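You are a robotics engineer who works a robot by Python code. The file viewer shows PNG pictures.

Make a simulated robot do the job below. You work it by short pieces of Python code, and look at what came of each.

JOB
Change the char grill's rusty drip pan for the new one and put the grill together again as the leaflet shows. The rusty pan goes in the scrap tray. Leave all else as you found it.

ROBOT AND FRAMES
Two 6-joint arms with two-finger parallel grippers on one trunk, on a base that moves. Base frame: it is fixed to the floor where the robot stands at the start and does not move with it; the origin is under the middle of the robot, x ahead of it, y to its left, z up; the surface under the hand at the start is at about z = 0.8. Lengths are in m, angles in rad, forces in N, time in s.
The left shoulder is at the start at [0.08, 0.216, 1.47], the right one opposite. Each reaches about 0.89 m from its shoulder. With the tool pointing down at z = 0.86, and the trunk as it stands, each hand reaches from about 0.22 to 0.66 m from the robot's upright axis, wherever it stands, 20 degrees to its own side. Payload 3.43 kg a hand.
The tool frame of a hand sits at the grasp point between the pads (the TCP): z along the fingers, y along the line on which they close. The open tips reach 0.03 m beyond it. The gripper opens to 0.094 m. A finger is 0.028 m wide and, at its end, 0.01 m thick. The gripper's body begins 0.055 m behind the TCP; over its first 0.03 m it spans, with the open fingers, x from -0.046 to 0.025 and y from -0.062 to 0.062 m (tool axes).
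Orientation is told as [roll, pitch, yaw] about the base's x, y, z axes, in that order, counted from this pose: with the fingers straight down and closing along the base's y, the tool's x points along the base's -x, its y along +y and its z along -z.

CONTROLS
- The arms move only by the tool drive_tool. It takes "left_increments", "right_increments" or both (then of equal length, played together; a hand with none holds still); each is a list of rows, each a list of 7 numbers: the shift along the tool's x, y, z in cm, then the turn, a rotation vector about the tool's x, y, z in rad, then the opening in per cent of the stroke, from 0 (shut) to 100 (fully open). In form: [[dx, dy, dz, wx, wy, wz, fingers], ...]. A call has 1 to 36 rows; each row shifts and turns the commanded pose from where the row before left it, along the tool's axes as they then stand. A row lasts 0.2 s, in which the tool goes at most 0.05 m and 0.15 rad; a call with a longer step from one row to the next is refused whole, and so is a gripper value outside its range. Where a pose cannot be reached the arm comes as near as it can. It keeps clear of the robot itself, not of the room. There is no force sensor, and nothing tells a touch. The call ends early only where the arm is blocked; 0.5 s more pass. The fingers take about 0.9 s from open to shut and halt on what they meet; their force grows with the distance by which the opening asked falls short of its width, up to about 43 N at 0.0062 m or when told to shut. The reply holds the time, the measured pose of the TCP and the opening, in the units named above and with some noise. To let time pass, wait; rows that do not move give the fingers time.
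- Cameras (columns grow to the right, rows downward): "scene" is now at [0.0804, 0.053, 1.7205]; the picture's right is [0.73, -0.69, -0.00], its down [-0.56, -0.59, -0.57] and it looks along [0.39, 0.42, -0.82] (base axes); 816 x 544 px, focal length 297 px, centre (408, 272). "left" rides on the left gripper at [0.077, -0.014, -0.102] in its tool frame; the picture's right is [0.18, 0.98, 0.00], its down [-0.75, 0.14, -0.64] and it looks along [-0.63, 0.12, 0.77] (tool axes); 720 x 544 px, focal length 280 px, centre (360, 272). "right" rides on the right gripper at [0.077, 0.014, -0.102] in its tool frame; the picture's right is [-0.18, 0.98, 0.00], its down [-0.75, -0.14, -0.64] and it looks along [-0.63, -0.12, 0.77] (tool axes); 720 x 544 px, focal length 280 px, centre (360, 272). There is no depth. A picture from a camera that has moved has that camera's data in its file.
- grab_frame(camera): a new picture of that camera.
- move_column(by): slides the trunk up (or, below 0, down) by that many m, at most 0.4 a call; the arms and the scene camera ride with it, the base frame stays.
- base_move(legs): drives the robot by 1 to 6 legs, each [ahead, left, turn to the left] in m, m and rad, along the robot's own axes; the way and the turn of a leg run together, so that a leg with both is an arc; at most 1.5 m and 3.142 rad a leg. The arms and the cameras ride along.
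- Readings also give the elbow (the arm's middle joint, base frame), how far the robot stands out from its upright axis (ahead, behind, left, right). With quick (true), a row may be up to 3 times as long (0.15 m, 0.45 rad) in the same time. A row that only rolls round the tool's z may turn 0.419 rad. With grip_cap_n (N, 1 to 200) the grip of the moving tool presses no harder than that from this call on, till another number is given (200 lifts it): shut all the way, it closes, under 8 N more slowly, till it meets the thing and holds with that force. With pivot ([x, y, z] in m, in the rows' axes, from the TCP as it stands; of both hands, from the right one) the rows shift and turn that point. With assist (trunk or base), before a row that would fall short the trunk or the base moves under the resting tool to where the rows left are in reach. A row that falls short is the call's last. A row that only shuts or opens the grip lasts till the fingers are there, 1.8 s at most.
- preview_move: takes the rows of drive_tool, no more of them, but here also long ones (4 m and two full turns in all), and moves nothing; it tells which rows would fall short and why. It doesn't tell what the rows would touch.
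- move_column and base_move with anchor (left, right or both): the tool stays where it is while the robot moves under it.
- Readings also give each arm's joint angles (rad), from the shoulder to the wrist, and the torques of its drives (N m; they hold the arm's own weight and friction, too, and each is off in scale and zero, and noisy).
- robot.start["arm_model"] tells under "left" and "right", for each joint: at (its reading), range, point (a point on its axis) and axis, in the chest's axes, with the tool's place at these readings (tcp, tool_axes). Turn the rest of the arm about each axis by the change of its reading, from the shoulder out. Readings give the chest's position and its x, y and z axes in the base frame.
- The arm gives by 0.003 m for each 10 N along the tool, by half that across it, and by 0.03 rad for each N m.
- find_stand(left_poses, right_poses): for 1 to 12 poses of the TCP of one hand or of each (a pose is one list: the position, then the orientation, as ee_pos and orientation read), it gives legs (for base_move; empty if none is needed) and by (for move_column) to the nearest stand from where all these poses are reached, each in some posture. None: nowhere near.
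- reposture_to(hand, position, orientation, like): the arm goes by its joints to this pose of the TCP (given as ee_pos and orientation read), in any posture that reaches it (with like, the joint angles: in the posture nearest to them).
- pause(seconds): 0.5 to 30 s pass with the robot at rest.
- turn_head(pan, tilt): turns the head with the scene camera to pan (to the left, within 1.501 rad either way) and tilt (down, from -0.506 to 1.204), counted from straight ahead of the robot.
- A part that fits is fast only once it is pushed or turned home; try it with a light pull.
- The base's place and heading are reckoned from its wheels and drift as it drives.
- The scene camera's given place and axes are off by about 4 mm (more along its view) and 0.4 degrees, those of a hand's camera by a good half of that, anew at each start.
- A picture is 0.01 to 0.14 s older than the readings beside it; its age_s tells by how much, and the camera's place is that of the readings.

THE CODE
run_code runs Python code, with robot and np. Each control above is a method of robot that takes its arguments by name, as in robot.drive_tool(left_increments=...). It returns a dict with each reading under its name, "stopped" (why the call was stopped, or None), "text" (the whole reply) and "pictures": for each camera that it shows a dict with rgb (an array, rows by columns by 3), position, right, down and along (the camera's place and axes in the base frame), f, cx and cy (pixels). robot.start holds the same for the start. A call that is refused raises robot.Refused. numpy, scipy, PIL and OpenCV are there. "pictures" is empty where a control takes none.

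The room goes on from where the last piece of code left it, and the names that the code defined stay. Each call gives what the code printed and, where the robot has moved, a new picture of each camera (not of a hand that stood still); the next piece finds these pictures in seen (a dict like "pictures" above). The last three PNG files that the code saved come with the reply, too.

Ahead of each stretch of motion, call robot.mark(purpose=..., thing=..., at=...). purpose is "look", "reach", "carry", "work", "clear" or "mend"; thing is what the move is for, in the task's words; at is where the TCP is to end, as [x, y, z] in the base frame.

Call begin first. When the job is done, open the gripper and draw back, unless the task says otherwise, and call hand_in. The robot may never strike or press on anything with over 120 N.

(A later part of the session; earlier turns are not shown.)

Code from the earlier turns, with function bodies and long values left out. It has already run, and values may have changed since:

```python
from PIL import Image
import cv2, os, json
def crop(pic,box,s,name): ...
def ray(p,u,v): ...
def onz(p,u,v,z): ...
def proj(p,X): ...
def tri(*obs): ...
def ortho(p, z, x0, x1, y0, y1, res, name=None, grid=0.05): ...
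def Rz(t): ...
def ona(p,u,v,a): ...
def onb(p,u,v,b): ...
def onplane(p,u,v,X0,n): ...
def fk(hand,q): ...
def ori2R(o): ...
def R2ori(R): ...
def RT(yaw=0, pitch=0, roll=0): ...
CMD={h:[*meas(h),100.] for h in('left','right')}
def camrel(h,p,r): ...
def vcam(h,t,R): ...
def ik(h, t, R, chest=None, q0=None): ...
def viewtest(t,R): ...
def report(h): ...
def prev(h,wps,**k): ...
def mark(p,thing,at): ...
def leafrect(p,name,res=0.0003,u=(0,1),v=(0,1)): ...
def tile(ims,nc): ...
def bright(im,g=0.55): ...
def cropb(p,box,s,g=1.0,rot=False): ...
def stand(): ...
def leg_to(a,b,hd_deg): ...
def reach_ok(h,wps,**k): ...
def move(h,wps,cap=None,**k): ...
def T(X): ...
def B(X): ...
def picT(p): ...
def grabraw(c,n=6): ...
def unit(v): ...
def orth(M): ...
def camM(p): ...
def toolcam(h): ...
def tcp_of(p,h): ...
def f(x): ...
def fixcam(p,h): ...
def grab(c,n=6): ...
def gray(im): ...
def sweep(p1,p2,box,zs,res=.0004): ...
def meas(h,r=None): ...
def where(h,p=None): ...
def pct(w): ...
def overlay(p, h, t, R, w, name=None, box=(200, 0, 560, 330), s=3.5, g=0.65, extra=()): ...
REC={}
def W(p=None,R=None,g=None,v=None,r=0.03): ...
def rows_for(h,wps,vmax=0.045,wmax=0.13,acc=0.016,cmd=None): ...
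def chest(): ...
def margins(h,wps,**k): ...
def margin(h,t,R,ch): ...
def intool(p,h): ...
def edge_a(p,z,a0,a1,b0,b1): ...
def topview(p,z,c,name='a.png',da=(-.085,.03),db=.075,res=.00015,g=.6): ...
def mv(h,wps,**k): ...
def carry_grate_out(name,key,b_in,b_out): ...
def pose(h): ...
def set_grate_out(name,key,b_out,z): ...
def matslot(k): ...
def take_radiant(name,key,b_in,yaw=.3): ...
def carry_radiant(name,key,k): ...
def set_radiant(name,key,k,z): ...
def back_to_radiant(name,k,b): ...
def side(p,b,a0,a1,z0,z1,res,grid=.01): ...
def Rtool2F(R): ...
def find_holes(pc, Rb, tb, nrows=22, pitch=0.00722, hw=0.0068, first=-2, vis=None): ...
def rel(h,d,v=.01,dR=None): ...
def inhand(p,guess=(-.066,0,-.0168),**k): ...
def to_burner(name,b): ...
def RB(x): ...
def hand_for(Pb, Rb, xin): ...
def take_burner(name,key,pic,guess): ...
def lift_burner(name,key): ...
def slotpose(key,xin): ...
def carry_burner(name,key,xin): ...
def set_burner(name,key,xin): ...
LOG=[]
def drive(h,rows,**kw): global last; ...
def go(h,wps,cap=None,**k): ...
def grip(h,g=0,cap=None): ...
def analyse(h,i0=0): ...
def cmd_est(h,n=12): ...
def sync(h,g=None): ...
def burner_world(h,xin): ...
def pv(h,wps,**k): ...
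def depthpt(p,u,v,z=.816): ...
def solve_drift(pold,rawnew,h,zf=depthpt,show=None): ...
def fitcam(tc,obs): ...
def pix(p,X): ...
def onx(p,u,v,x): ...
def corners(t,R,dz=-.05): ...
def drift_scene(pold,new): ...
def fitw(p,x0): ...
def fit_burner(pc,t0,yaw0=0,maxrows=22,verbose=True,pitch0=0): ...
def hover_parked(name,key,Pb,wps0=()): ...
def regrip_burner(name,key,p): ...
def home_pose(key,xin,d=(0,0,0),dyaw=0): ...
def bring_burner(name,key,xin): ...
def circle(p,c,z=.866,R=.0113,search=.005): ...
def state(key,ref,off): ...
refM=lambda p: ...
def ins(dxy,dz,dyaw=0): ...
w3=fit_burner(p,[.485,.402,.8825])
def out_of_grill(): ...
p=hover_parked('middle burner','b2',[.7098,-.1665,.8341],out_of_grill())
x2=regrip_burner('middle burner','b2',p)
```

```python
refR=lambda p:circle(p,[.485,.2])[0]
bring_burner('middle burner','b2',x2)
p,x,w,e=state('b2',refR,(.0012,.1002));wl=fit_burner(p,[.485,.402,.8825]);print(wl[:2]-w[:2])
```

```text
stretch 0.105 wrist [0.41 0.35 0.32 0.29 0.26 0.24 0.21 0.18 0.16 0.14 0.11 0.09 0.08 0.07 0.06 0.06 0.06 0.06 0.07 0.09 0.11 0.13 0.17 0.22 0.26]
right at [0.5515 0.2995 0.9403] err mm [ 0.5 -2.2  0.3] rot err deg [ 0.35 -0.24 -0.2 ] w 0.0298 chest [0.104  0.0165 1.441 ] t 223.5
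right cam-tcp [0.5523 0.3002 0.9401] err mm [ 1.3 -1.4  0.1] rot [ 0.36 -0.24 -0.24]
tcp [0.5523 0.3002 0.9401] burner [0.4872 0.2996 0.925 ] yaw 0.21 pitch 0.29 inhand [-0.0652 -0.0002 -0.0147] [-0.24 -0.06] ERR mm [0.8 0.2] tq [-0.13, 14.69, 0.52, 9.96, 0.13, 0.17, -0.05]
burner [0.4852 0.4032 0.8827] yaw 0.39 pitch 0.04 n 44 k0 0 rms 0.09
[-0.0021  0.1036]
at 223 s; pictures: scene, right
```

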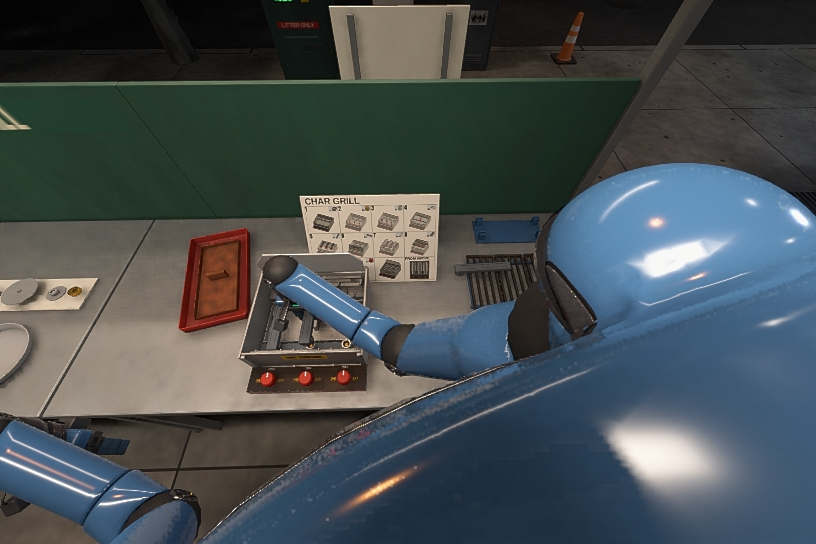

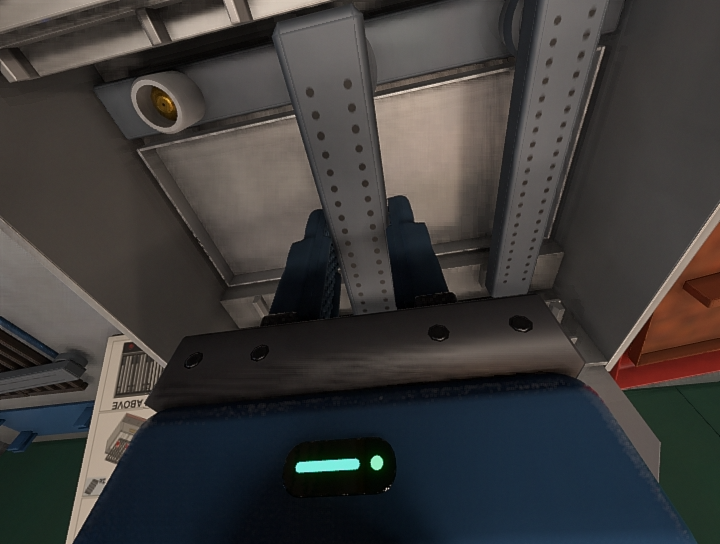

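```python
def lower_to(key,x,e,dz,v=.014):
    t,R=pose('right');th,Rh=home_pose(key,x)
    mv('right',[W([t[0]-e[0],t[1]-e[1],th[2]+dz],Rh,v=v)])
lower_to('b2',x,(.001,-.0003),.0145)
p,x,w,e=state('b2',refR,(.0012,.1002));wl=fit_burner(p,[.485,.402,.8825]);print(wl[:2]-w[:2])
```

```text
right at [0.5514 0.2994 0.9108] err mm [ 0.5 -0.7 -0.9] rot err deg [ 0.35 -0.28 -0.18] w 0.0298 chest [0.104  0.0165 1.441 ] t 224.6
right cam-tcp [0.5519 0.3013 0.9108] err mm [ 0.9  1.1 -0.9] rot [ 0.44 -0.26 -0.22]
tcp [0.5519 0.3013 0.9108] burner [0.4867 0.3006 0.8958] yaw 0.20 pitch 0.25 inhand [-0.0652 -0.0002 -0.0146] [-0.24 -0.08] ERR mm [1.1 1. ] tq [-0.1, 14.58, 0.07, 10.09, 0.17, 0.09, -0.05]
burner [0.4843 0.403  0.8829] yaw 0.36 pitch 0.04 n 40 k0 0 rms 0.15
[-0.0024  0.1024]
at 225 s; pictures: scene, right
```

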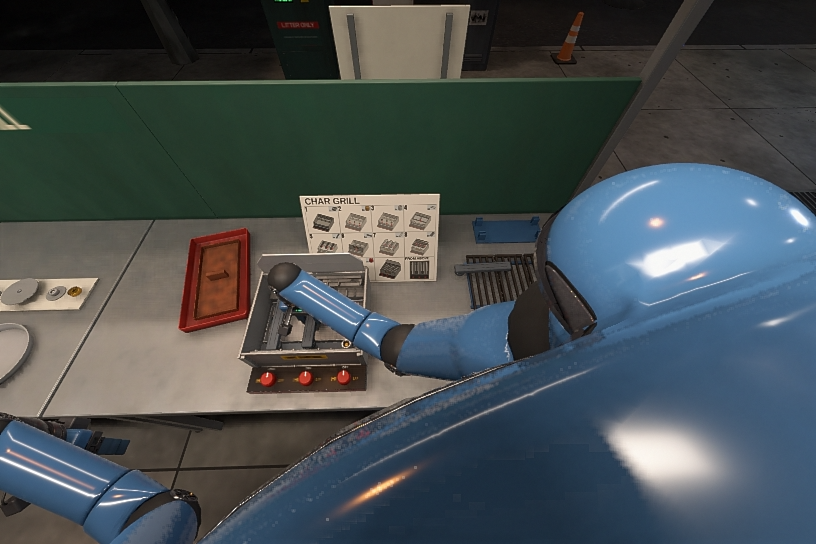

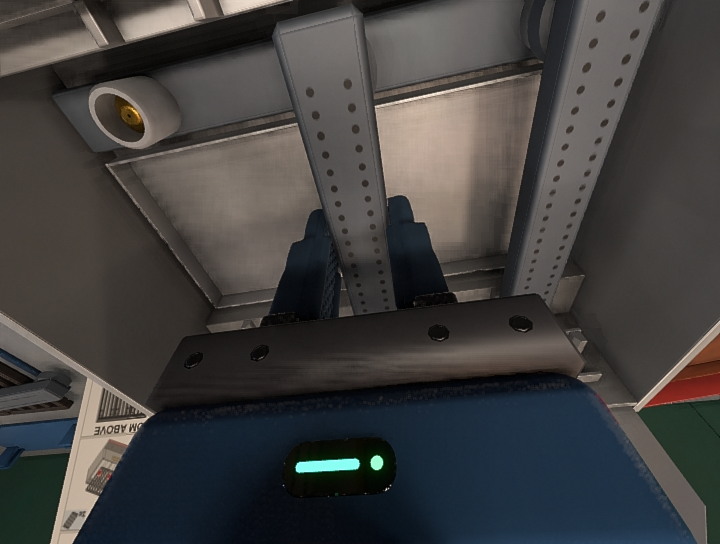

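```python
mark('work','middle burner',[.551,.3005,.897])
ins((-.0009,-.0004),-.0168);LOG[-1]['wt']=.1
p,x,w,e=state('b2',refR,(.0012,.1002));wl=fit_burner(p,[.485,.402,.8825]);print(wl[:3]-w[:3])
```

```text
right at [0.5516 0.2995 0.8967] err mm [ 1.4 -0.1  1.9] rot err deg [-0.07 -0.03  0.02] w 0.0298 chest [0.1029 0.014  1.4404] t 225.7
tcp [0.5505 0.2985 0.8979] burner [0.4854 0.2975 0.8831] yaw 0.46 pitch 0.09 inhand [-0.0652 -0.0002 -0.0147] [-0.21 -0.09] ERR mm [0.2 0.1] tq [0.37, 11.14, 0.32, 7.14, 0.11, 0.25, -0.07]
burner [0.4837 0.4011 0.8834] yaw 0.42 pitch 0.04 n 37 k0 0 rms 0.23
[-0.0016  0.1036  0.0003]
at 226 s; pictures: scene, right
```

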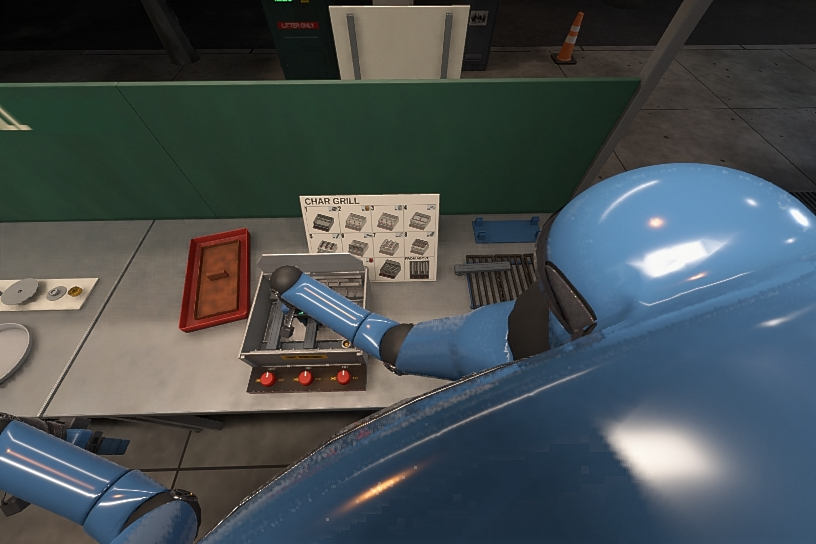

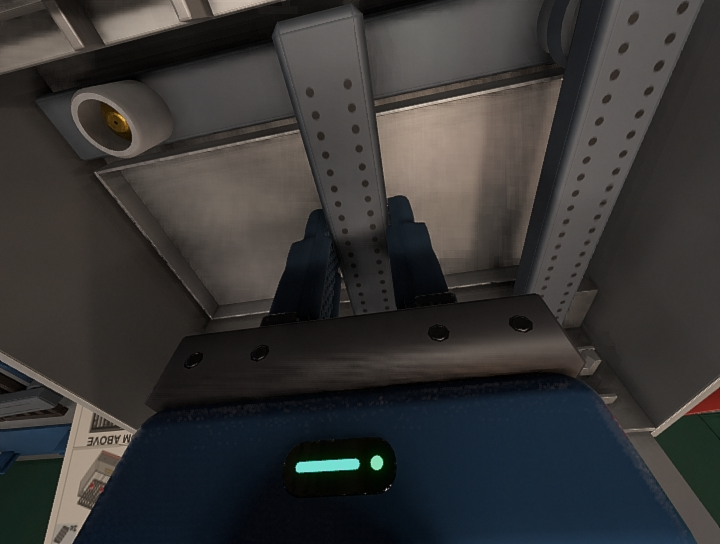

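```python
mark('clear','middle burner',[.551,.3005,.97])
grip('right',pct(.038));REC['b2_home']=p=grab('right');w2=fit_burner(p,[.4855,.3,.8825]);print('mid-sleeveR',w2[:2]-refR(p))
for n in('b1_pre','b1_in'):
    q=REC[n];w=fit_burner(q,[.487,.199,.8825],verbose=False);wm=fit_burner(q,[.487,.301,.8825],verbose=False);print(n,w[:3]-wm[:3],np.degrees([w[3],wm[3]]).round(2))
p=hover_parked('right burner','b1',[.7598,-.1668,.8341],out_of_grill())
x1=regrip_burner('right burner','b1',p)
bring_burner('right burner','b1',x1)
refB=lambda p:fit_burner(p,[.4858,.3003,.8825])[:2]
p,x,w,e=state('b1',refB,(.0007,-.1026))
```

```text
right at [0.5513 0.2994 0.8941] err mm [ 1.1 -0.1 -0.7] rot err deg [-0.07 -0.03  0.02] w 0.0376 chest [0.1034 0.0142 1.4402] t 226.8
burner [0.4852 0.2986 0.8821] yaw 0.41 pitch -0.03 n 30 k0 0 rms 0.08
mid-sleeveR [0.0016 0.0994]
b1_pre [ 0.0009 -0.1027 -0.0004] [0.46 0.48]
b1_in [ 0.0009 -0.1024 -0.0003] [0.47 0.49]
stretch 0.087 wrist [0.35 0.26 0.19 0.13 0.11 0.09 0.07 0.07 0.07 0.08 0.09 0.11 0.12 0.14 0.16 0.18 0.2  0.22 0.25 0.28 0.32 0.35 0.39 0.42]
right at [ 0.7604 -0.2285  0.8813] err mm [ 0.3  2.3 -0.3] rot err deg [ 0.15 -0.17  0.43] w 0.0376 chest [0.1036 0.0163 1.4418] t 232.0
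right cam-tcp [ 0.7609 -0.2301  0.8815] err mm [ 0.8  0.8 -0.1] rot [ 0.21 -0.02  0.34]
burner [-0.066  -0.001  -0.0425] yaw -0.33 pitch 0.18 n 40 k0 0 rms 0.05
right at [ 0.7594 -0.2307  0.8556] err mm [-0.2 -0.  -0.1] rot err deg [ 0.15  0.06 -0.15] w 0.0376 chest [0.1037 0.0163 1.4418] t 232.9
burner [-0.0645 -0.002  -0.0163] yaw 0.13 pitch 0.16 n 32 k0 0 rms 0.07
right at [ 0.7595 -0.2297  0.8552] err mm [-0.1  1.  -0.5] rot err deg [ 0.15  0.06 -0.15] w 0.0295 chest [0.1033 0.0162 1.4418] t 233.7
burner [-0.0645 -0.0005 -0.0163] yaw 0.04 pitch 0.16 n 32 k0 0 rms 0.07
stretch 0.078 wrist [0.47 0.41 0.37 0.34 0.3  0.26 0.23 0.2  0.17 0.14 0.12 0.1  0.08 0.07 0.06 0.06 0.07 0.08 0.08 0.09 0.08 0.08 0.12 0.15]
right at [0.5496 0.1983 0.9409] err mm [-2.  -1.3  0.9] rot err deg [-0.06 -0.1  -0.14] w 0.0295 chest [0.1038 0.0165 1.4418] t 239.0
right cam-tcp [0.5497 0.1999 0.9403] err mm [-1.9  0.2  0.3] rot [ 0.05 -0.1  -0.19]
burner [0.4858 0.3004 0.8819] yaw 0.35 pitch -0.00 n 44 k0 0 rms 0.09
tcp [0.5497 0.1999 0.9403] burner [0.4852 0.1991 0.924 ] yaw 0.24 pitch 0.15 inhand [-0.0645 -0.0005 -0.0164] [0.03 0.21] ERR mm [-1.3  1.4] tq [0.03, 10.81, 0.35, 10.0, 0.13, 0.17, 0.01]
at 239 s; pictures: scene, right
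```

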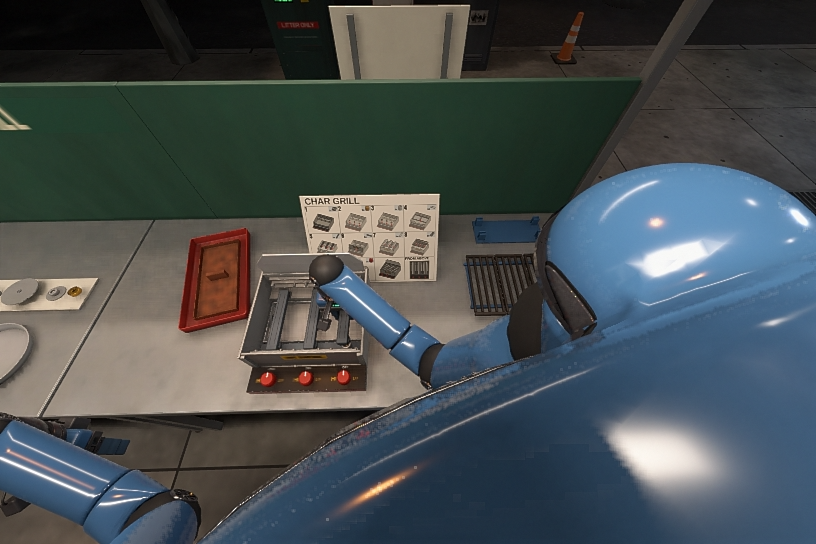

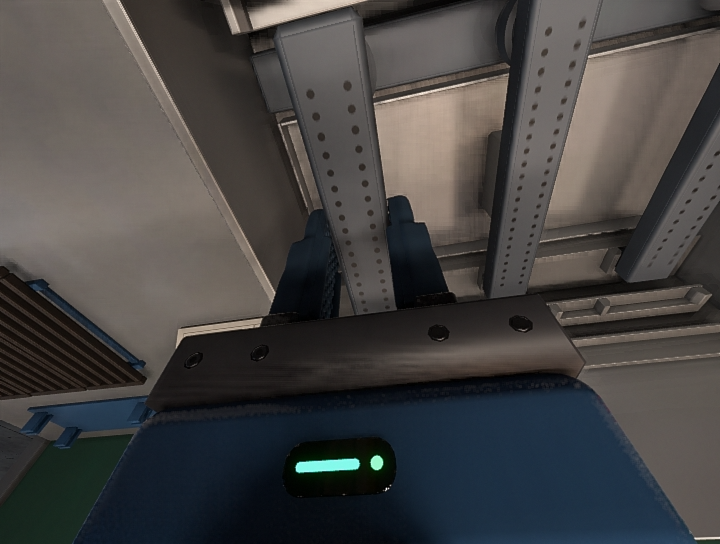

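```python
lower_to('b1',x,(-.0011,.0005),.0145)
p,x,w,e=state('b1',refB,(.0005,-.1018))
```

```text
right at [0.5507 0.1989 0.9125] err mm [-0.   0.3 -0.8] rot err deg [-0.06 -0.15 -0.14] w 0.0295 chest [0.104  0.0165 1.4417] t 240.0
right cam-tcp [0.5503 0.1985 0.9119] err mm [-0.5 -0.1 -1.5] rot [-0.05 -0.19 -0.09]
burner [0.4853 0.2992 0.8827] yaw 0.45 pitch 0.04 n 39 k0 0 rms 0.09
tcp [0.5503 0.1985 0.9119] burner [0.4857 0.1977 0.8955] yaw 0.34 pitch 0.17 inhand [-0.0645 -0.0005 -0.0164] [0.03 0.19] ERR mm [-0.1  0.2] tq [0.14, 10.37, 0.65, 9.79, 0.11, 0.24, -0.05]
at 240 s; pictures: scene, right
```

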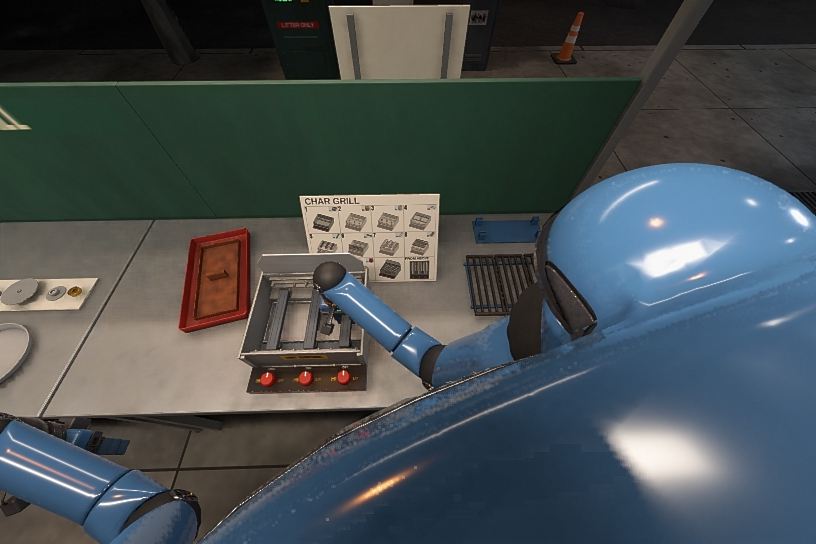

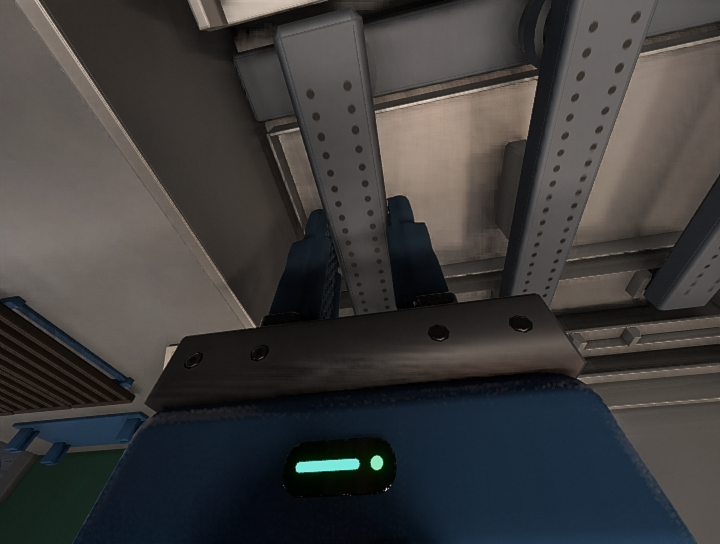

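```python
mark('work','right burner',[.551,.1985,.899])
rel('right',[0,0,-.017],v=.006);LOG[-1]['wt']=.1
p,x,w,e=state('b1',refB,(.0005,-.1018))
assert abs(w[2]-.8825)<.0015 and abs(w[4])<.006
mark('clear','right burner',[.551,.1985,.97])
grip('right',pct(.038));REC['b1_home']=p=grab('right');w1=fit_burner(p,[.4865,.198,.8825]);refB(p)
for k in('r1','r2','r3'): print(k,REC[k+'_pose'][0],np.degrees(R2ori(REC[k+'_pose'][1])).round(2),REC[k+'_outpose'][0],np.degrees(R2ori(REC[k+'_outpose'][1])).round(2))
Image.fromarray(np.hstack([bright(REC[n]['rgb'],.6) for n in('b1_pre','b1_home')])).save('a.png')
```

```text
right at [0.5504 0.1982 0.8981] err mm [-0.5 -0.6  2.1] rot err deg [ 0.08 -0.12 -0.12] w 0.0295 chest [0.1014 0.0154 1.4415] t 240.9
burner [0.4863 0.2999 0.8832] yaw 0.42 pitch 0.00 n 36 k0 0 rms 0.09
tcp [0.5509 0.1993 0.899 ] burner [0.4864 0.1985 0.8828] yaw 0.31 pitch 0.04 inhand [-0.0645 -0.0005 -0.0162] [0.02 0.09] ERR mm [-0.5  0.4] tq [-0.18, 7.65, 0.25, 6.42, 0.26, 0.11, -0.09]
right at [0.55   0.1991 0.8945] err mm [-0.9  0.3 -1.5] rot err deg [ 0.08 -0.12 -0.12] w 0.0376 chest [0.1016 0.0155 1.4412] t 242.0
burner [0.4859 0.1972 0.8821] yaw 0.28 pitch 0.07 n 31 k0 0 rms 0.07
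burner [0.4859 0.2986 0.8825] yaw 0.41 pitch 0.02 n 35 k0 0 rms 0.11
r1 [0.5641 0.201  0.9163] [-0.13  0.08  0.51] [ 0.4816 -0.5121  0.8382] [-0.   -0.08  7.8 ]
r2 [0.5637 0.2995 0.9142] [-0.01  0.3   0.41] [ 0.4738 -0.4358  0.8382] [-0.03  0.3   7.53]
r3 [0.5628 0.4014 0.9177] [0.25 0.02 0.05] [ 0.4642 -0.3605  0.8392] [-0.02  0.33  7.75]
at 242 s; pictures: scene, right, a.png
```

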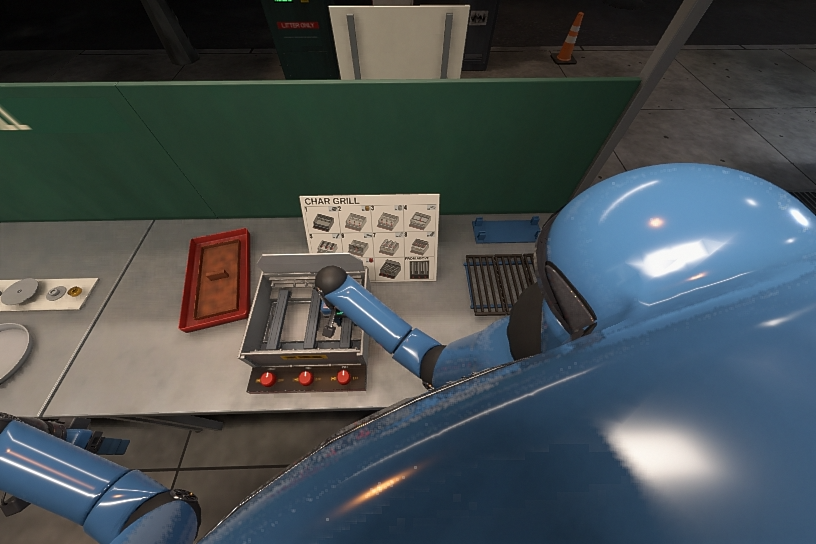

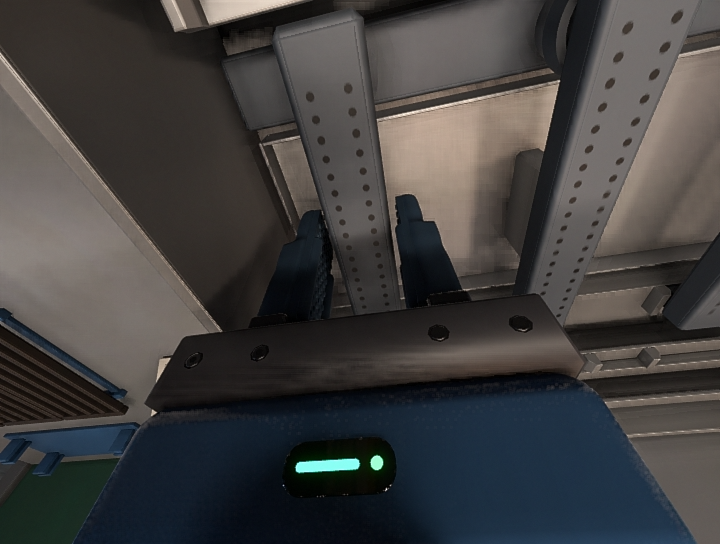

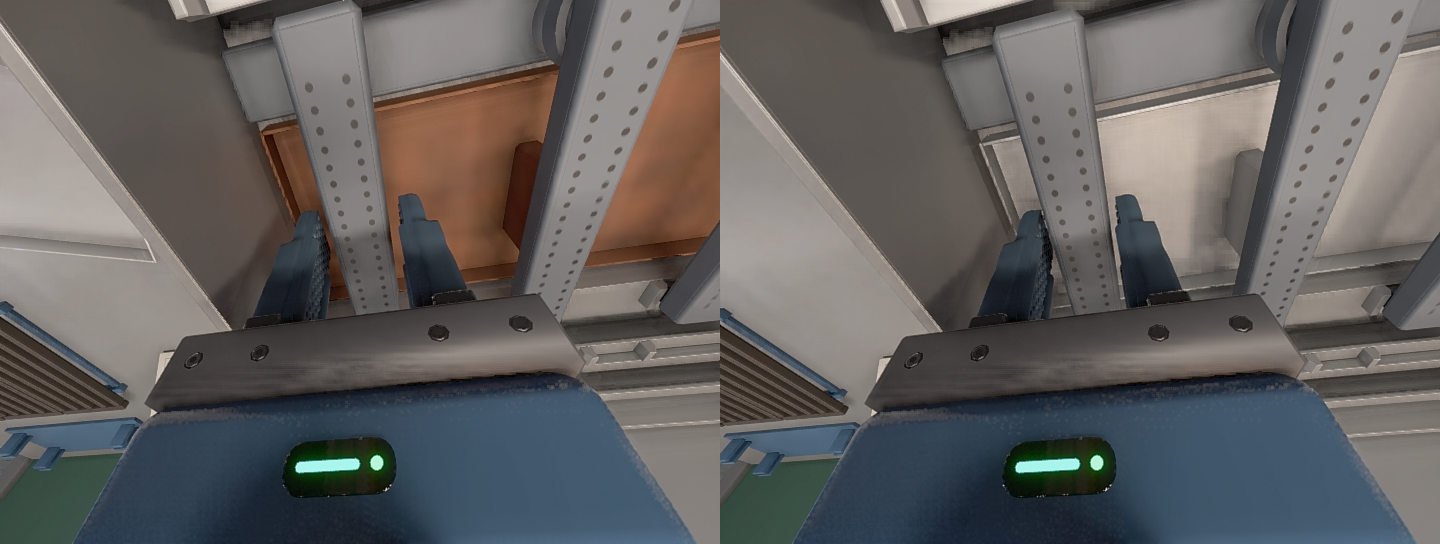

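```python
RX=-.083
def hover_radiant(name,key,wps0):
    t0,R0_=REC[key+'_outpose'];yaw=np.degrees(R2ori(R0_)[2]);off=REC[key+'_pose'][0][0]-.4525
    tg=t0+Rz(np.radians(yaw))@np.array([-off-RX,0,0]);tg[2]=.84;mark('reach',name,tg)
    wps=[*wps0,W([.585,-.27,.92],RT(5),pct(.065),r=.07),W([tg[0],tg[1],.895],RT(yaw),r=.015),W([tg[0],tg[1],.872],v=.02)]
    margins('right',wps);mv('right',wps);return grab('right')
def edges(p,zrel,hw,xs=((-.075,-.06),(-.035,-.02)),win=.004):
    q=intool(p,'right');res=.0001;out=[]
    for sg in(1,-1):
        row=[]
        for x0,x1 in xs:
            im=ortho(q,zrel,x0,x1,sg*hw-win,sg*hw+win,res,None,0).astype(float).mean(0);d=np.linalg.norm(np.diff(cv2.GaussianBlur(im[None],(0,0),2)[0],axis=0),axis=1)
            row.append(sg*hw+win-(np.argmax(d)+.5)*res)
        out.append(row)
    o=np.array(out);c=o.mean(0);xm=[np.mean(x) for x in xs];sl=(c[1]-c[0])/(xm[1]-xm[0])
    print('edges',o.round(4).tolist(),'width',(o[0]-o[1]).round(4),'y at tcp %.4f yaw %.2f'%(c[1]-sl*xm[1],np.degrees(sl)));return c[1]-sl*xm[1],np.degrees(sl)
def handview(p,zrel,name='a.png',box=(-.1,.0,-.07,.07),res=.00012,g=.6):
    im=bright(ortho(intool(p,'right'),zrel,*box,res,None,.01),g)
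    if name: Image.fromarray(im).save(name)
    return im
def out_of_grill2(g0=None):
    sync('right');t=CMD['right'][0]
    return [W([t[0],t[1],.976],r=.02),W([.556,.09,.984],RT(0,4,5),r=.04),W([.61,-.08,.955],RT(1,3,3),r=.06)]
p=hover_radiant('left radiant','r3',out_of_grill2())
zr=.819-p['tcp'][2];edges(p,zr,.028);handview(p,zr);
```

```text
stretch 0.154 wrist [0.25 0.16 0.09 0.05 0.04 0.05 0.07 0.09 0.1  0.1  0.11 0.12 0.13 0.14 0.16 0.18 0.2  0.22 0.24 0.25 0.29 0.33]
right at [ 0.4405 -0.3662  0.8705] err mm [ 3.4 -1.9 -1.5] rot err deg [-0.2  -0.2  -0.16] w 0.0656 chest [0.1017 0.0169 1.4412] t 247.0
right cam-tcp [ 0.4407 -0.3663  0.8708] err mm [ 3.6 -2.1 -1.2] rot [-0.24 -0.24 -0.12]
edges [[0.0286, 0.029], [-0.0258, -0.0256]] width [0.0544 0.0547] y at tcp 0.0019 yaw 0.50
at 247 s; pictures: scene, right, a.png
```

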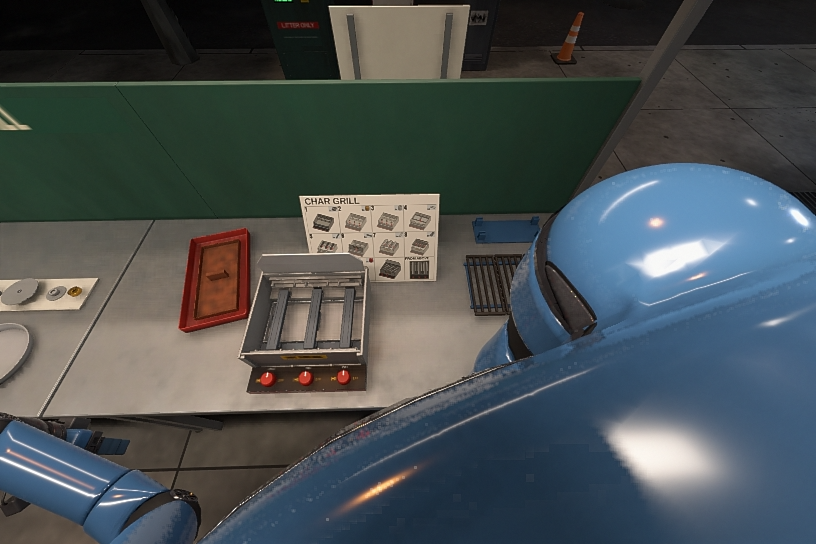

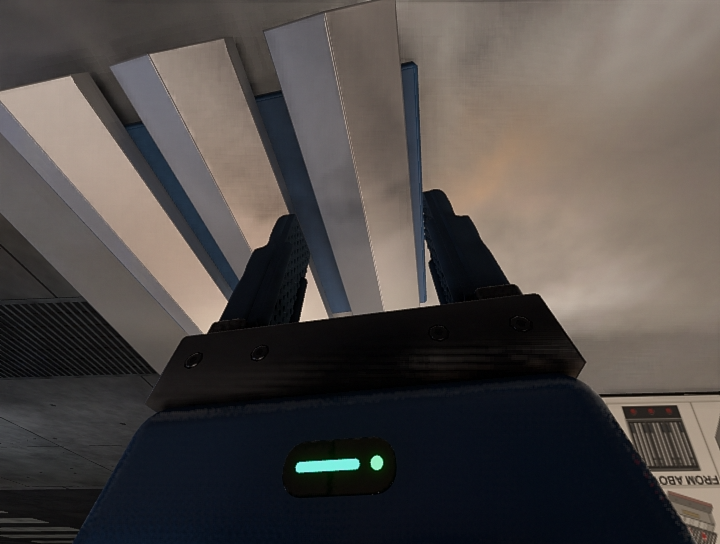

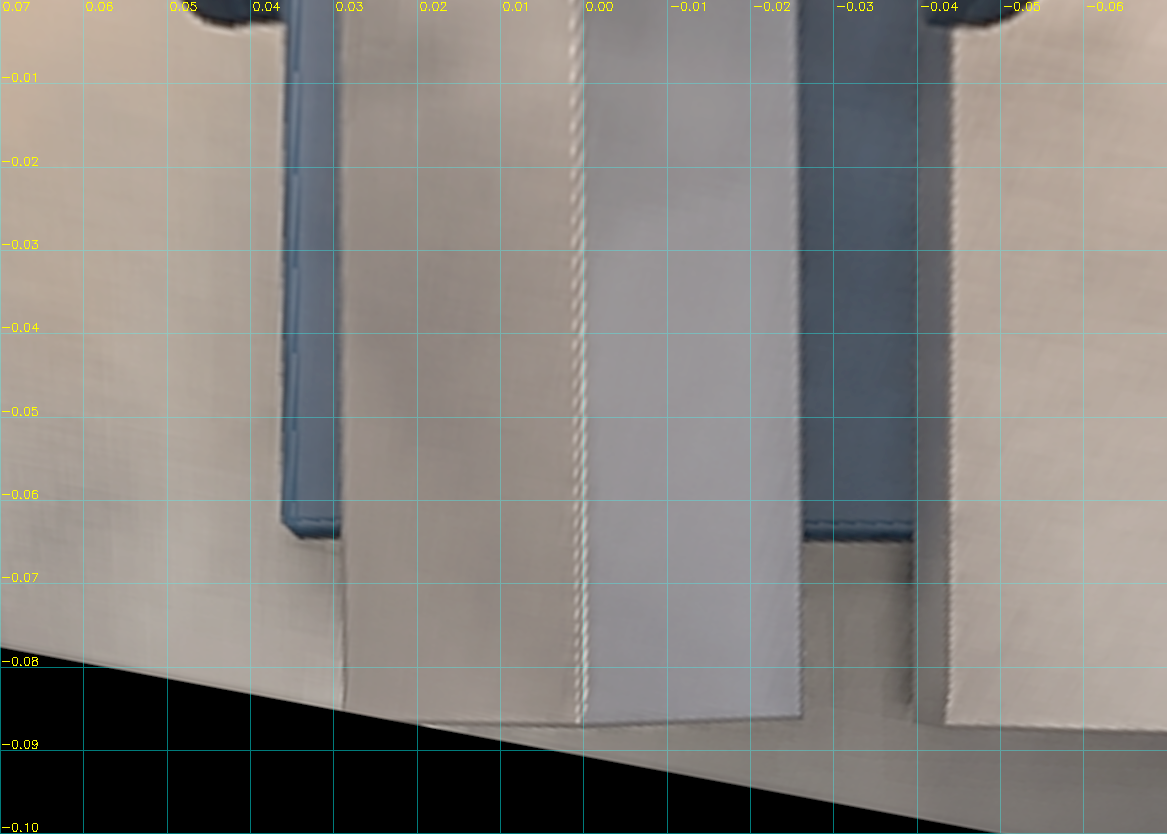

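```python
import inspect
print(REC.keys())
print(pose('right'))
```

```text
dict_keys(['g1_in', 'g1_out', 'g1_rel', 'g2_in', 'g2_out', 'g2_rel', 'g3_in', 'g3_out', 'g3_rel', 'r1_in', 'r1_pose', 'r1_out', 'r1_outpose', 'r1_rel', 'r2_in', 'r2_pose', 'r2_out', 'r2_outpose', 'r2_rel', 'r3_in', 'r3_pose', 'r3_out', 'r3_outpose', 'r3_rel', 'b1_pre', 'b1_in', 'b1_pose', 'b1_x', 'b1_up', 'b1_out', 'b1_outpose', 'b1_rel', 'b1_relx', 'b2_pre', 'b2_in', 'b2_pose', 'b2_x', 'b2_up', 'b2_out', 'b2_outpose', 'b2_rel', 'b2_relx', 'b3_pre', 'b3_in', 'b3_pose', 'b3_x', 'b3_up', 'b3_out', 'b3_outpose', 'b3_rel', 'b3_relx', 'b3r_pre', 'b3r_in', 'b3_home', 'b2r_pre', 'b2r_in', 'b2_home', 'b1r_pre', 'b1r_in', 'b1_home'])
(array([ 0.4406, -0.3662,  0.8707]), array([[-0.9912, -0.1325,  0.0038],
       [-0.1325,  0.9912, -0.0039],
       [-0.0033, -0.0043, -1.    ]]))
at 247 s; pictures: none, as the robot has not moved
```

```python
p=grab('right');Image.fromarray(bright(p['rgb'],.6)).save('a.png')
s=grab('scene');Image.fromarray(bright(s['rgb'],.7)).save('b.png')
handview(p,0.8075+.0115-p['tcp'][2],'c.png',box=(-.11,.02,-.07,.07))
print(CMD['right'])
```

```text
[array([ 0.4371, -0.3642,  0.872 ]), array([[-0.9909, -0.1349, -0.    ],
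       [-0.1349,  0.9909,  0.    ],
       [-0.    , -0.    , -1.    ]]), np.float64(69.14893617021276)]
at 247 s; pictures: a.png, b.png, c.png
```

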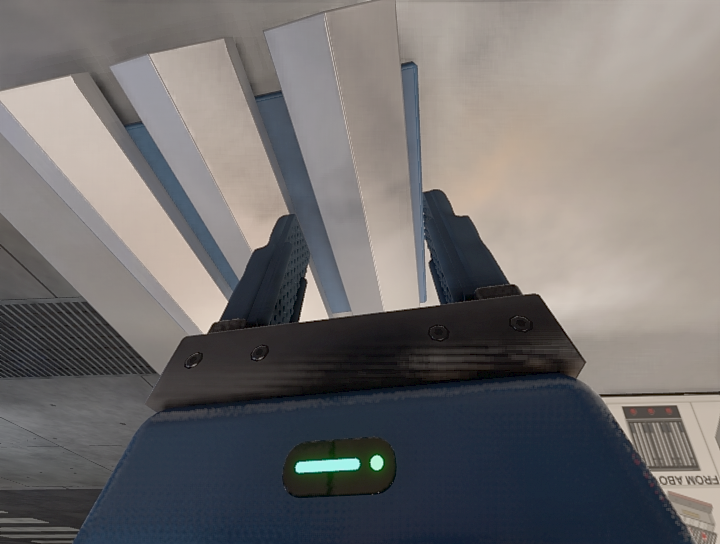

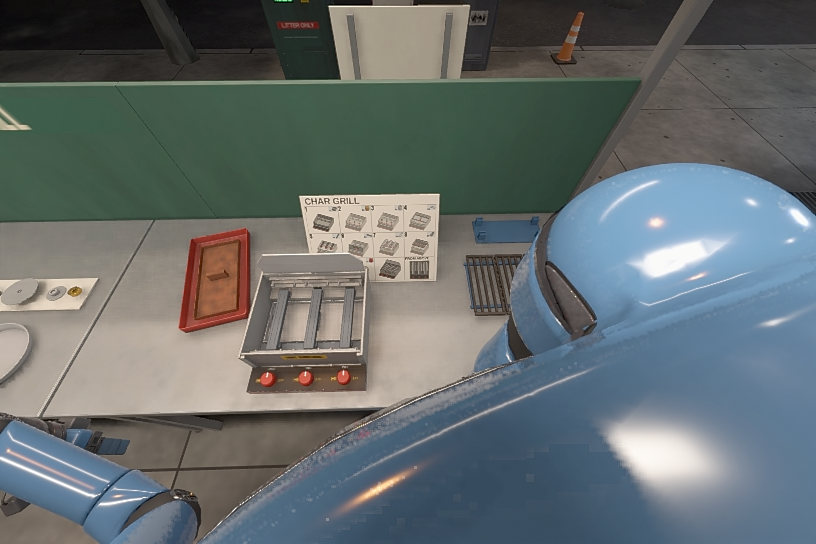

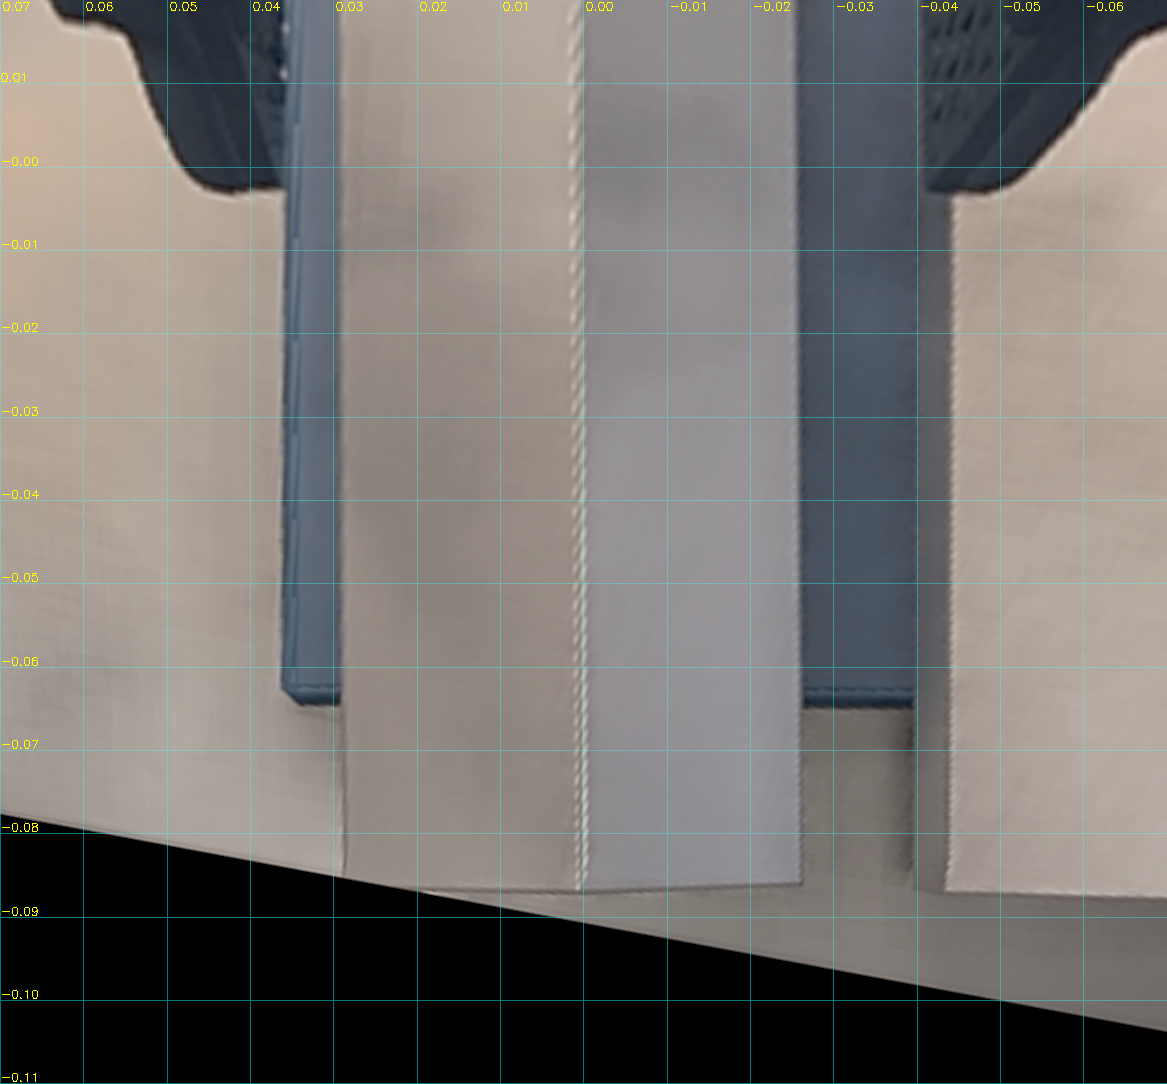

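```python
sync('right');print(CMD['right'][0])
tg=np.array([.4372,-.3643,.8405])
mv('right',[W([tg[0],tg[1],.862],RT(8.0),v=.03,r=.004),W(tg,v=.025)])
p=grab('right');print(p['tcp'],np.degrees(R2ori(p['R'])))
z=0.8075+.0115-p['tcp'][2]
edges(p,z,.028);handview(p,z,'a.png',box=(-.1,.02,-.07,.07))
```

```text
[ 0.4374 -0.3645  0.8715]
right at [ 0.4385 -0.3646  0.8415] err mm [ 1.3 -0.3  1. ] rot err deg [-0.2  -0.2   0.22] w 0.0656 chest [0.1017 0.0169 1.4412] t 248.0
right cam-tcp [ 0.4392 -0.3652  0.8417] err mm [ 2.  -0.9  1.2] rot [-0.29 -0.2   0.18]
[ 0.4392 -0.3652  0.8417] [-0.3149 -0.1622  8.1758]
edges [[0.028, 0.0282], [-0.026, -0.0264]] width [0.054  0.0546] y at tcp 0.0009 yaw -0.00
at 248 s; pictures: scene, right, a.png
```

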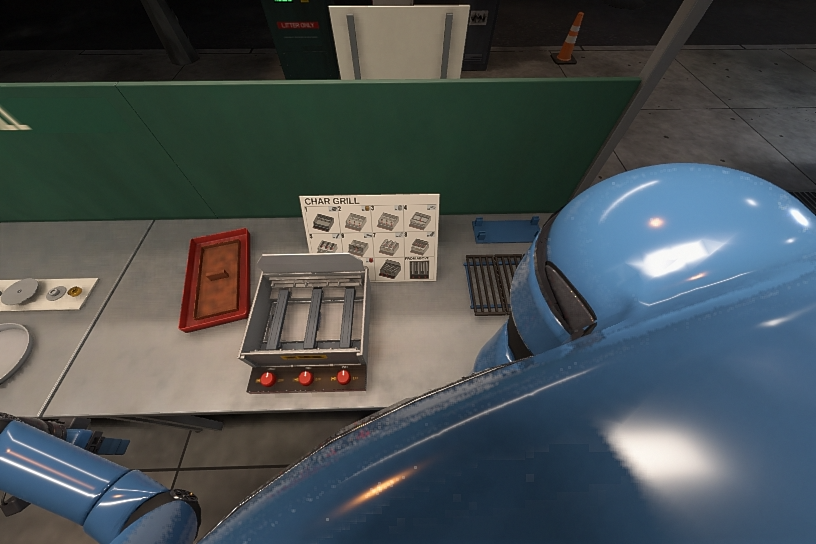

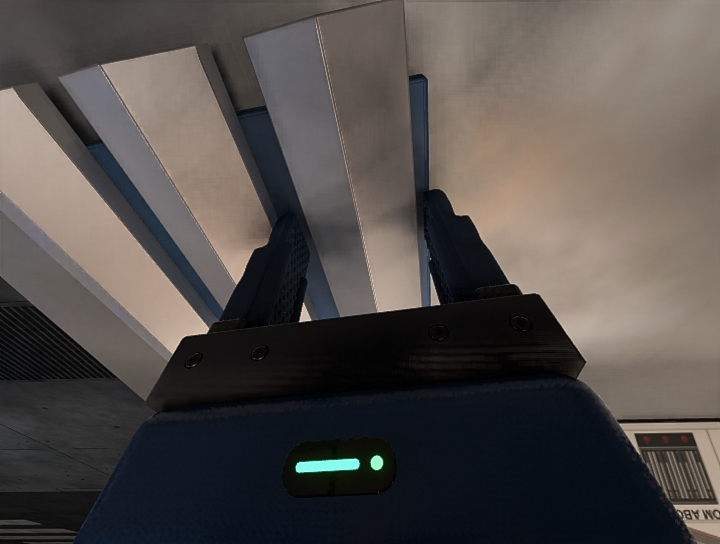

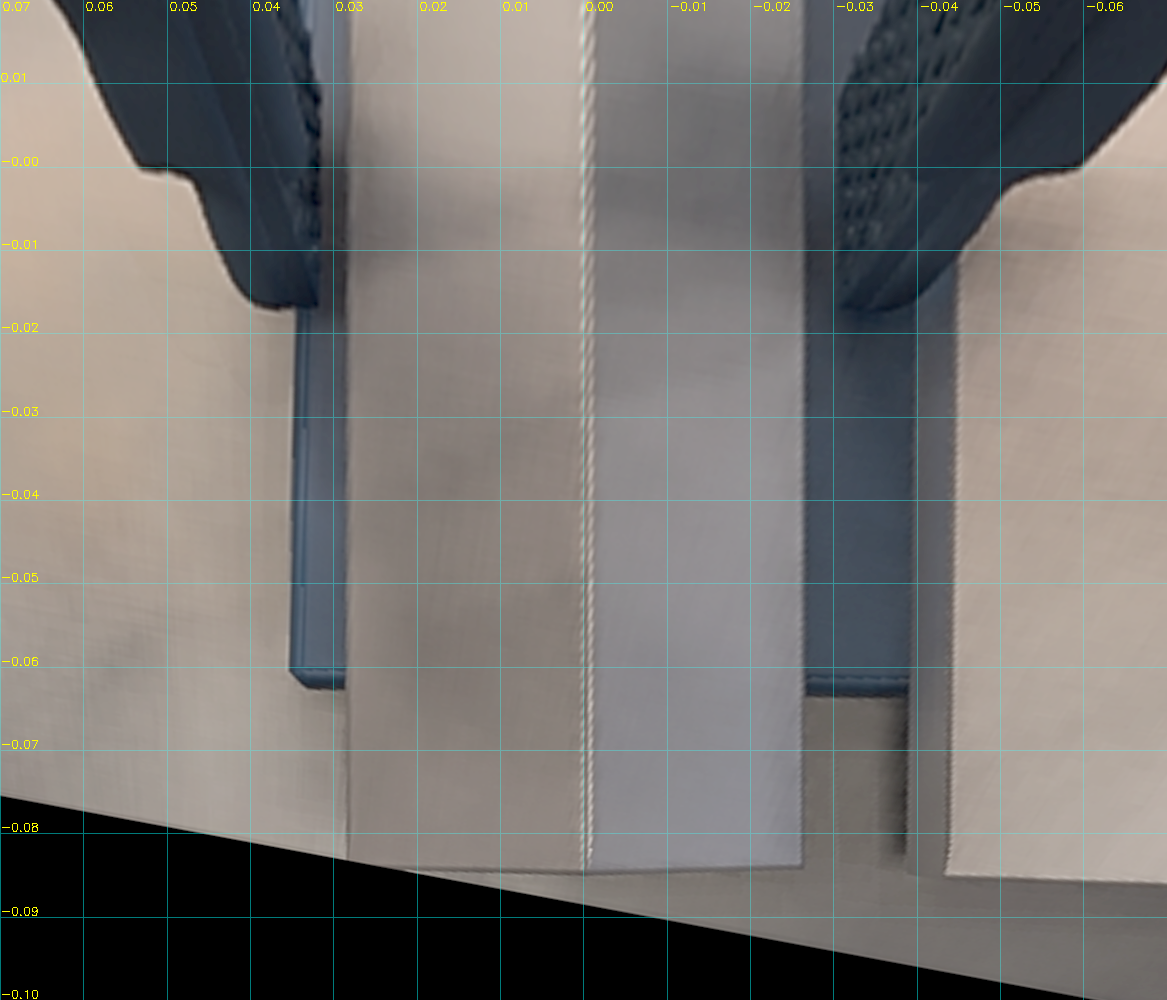

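```python
rel('right',[0,0,-.0018],v=.008)
grip('right',0)
p=grab('right');print(p['tcp'],np.degrees(R2ori(p['R'])));REC['r3r_grip']=p
z=0.8075+.0115-p['tcp'][2]
edges(p,z,.028);handview(p,z,'a.png',box=(-.1,.02,-.07,.07))
```

```text
right at [ 0.439  -0.3646  0.8399] err mm [ 1.3 -0.1  1. ] rot err deg [-0.19 -0.06  0.19] w 0.0656 chest [0.1017 0.0169 1.4412] t 248.6
right at [ 0.438  -0.3642  0.8406] err mm [0.3 0.3 1.7] rot err deg [-0.18 -0.18  0.18] w 0.0555 chest [0.1015 0.0169 1.4412] t 249.7
[ 0.4387 -0.3644  0.8394] [-0.2679 -0.1651  8.0872]
edges [[0.0268, 0.0272], [-0.027, -0.0272]] width [0.0537 0.0543] y at tcp 0.0001 yaw 0.14
at 250 s; pictures: scene, right, a.png
```

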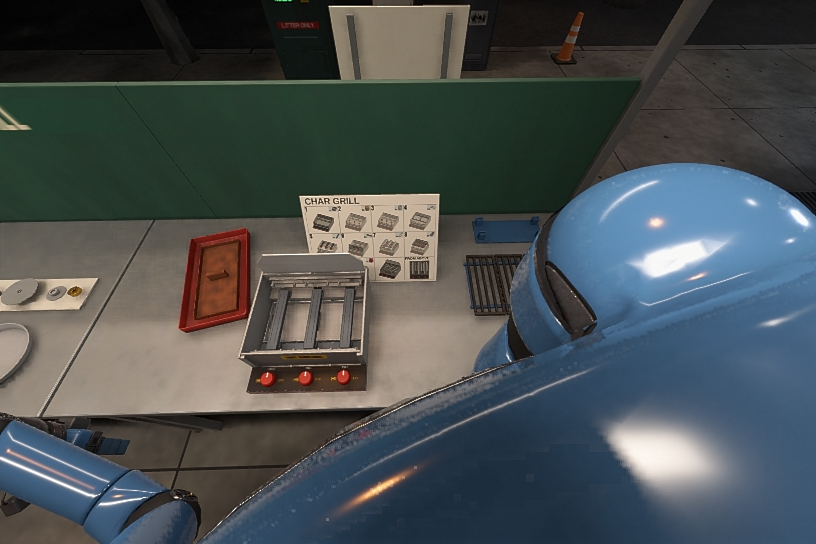

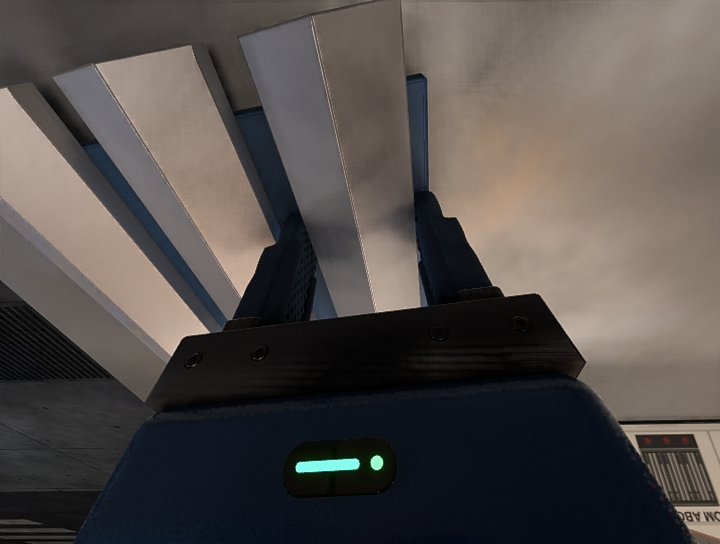

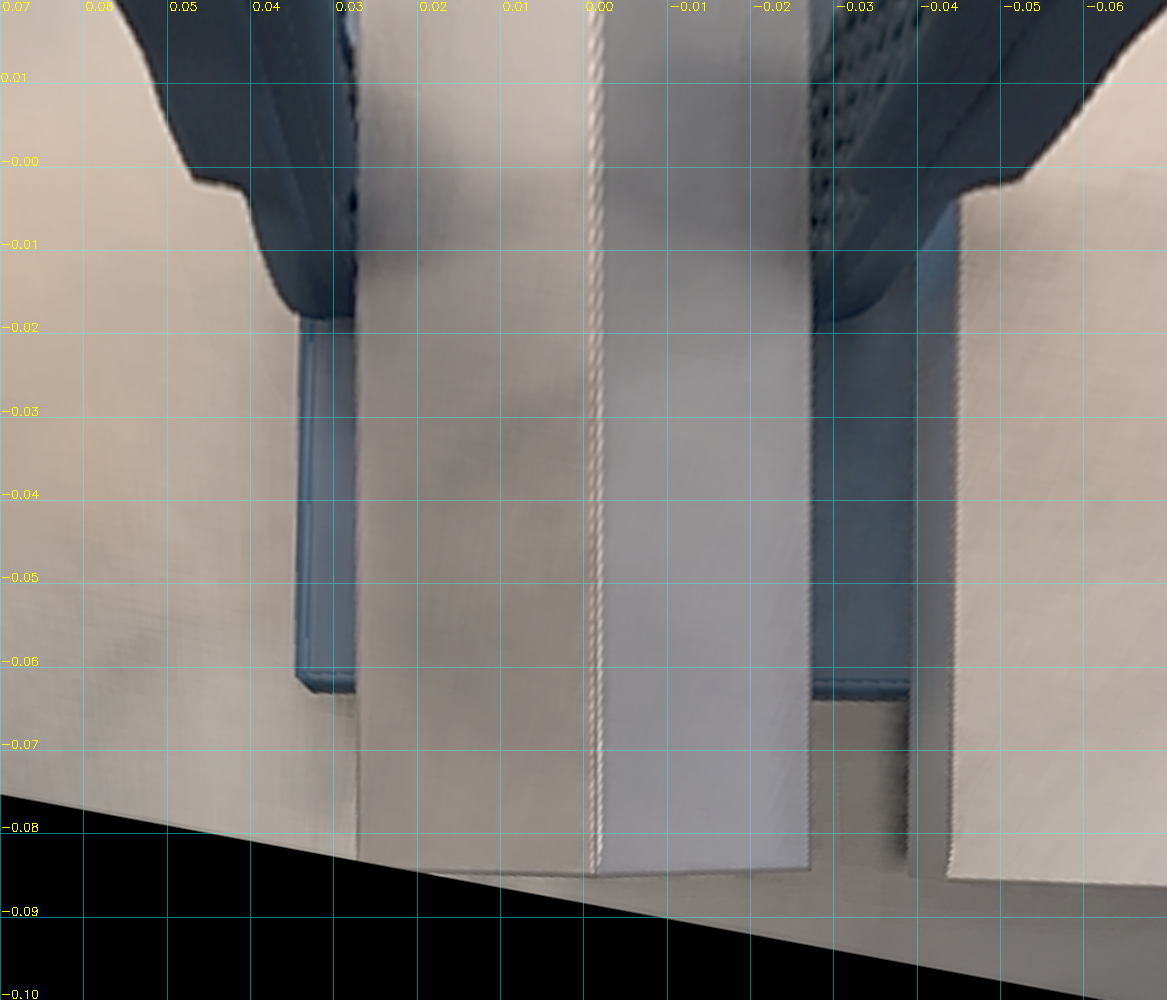

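```python
def carry_radiant(name,b,ax,z=.958):
    sync('right');t=CMD['right'][0]
    mark('carry',name,[ax,b,.918])
    wps=[W([t[0],t[1],.885],v=.06,r=.02),W([.575,-.28,.915],RT(5),r=.07),W([.59,-.08,.962],RT(1,2,4),r=.06),W([ax,.075,.992],RT(0,0,9),r=.03),W([ax,b,.988],RT(0.3,0,6 if b<.25 else 2),r=.02),W([ax,b,z],RT(.35),v=.03)]
    margins('right',wps);return wps
wps=carry_radiant('left radiant',.403,.5373)
pv('right',wps)
```

```text
stretch 0.04 wrist [0.39 0.32 0.28 0.26 0.23 0.2  0.17 0.14 0.12 0.1  0.08 0.06 0.05 0.04 0.03 0.04 0.05 0.07 0.1  0.14 0.19 0.25 0.3  0.37 0.4 ]
stretch 0.04 wrist [0.39 0.32 0.28 0.26 0.23 0.2  0.17 0.14 0.12 0.1  0.08 0.06 0.05 0.04 0.03 0.04 0.05 0.07 0.1  0.14 0.19 0.25 0.3  0.37 0.4 ]
25 every row is in reach
at 250 s; pictures: scene
```

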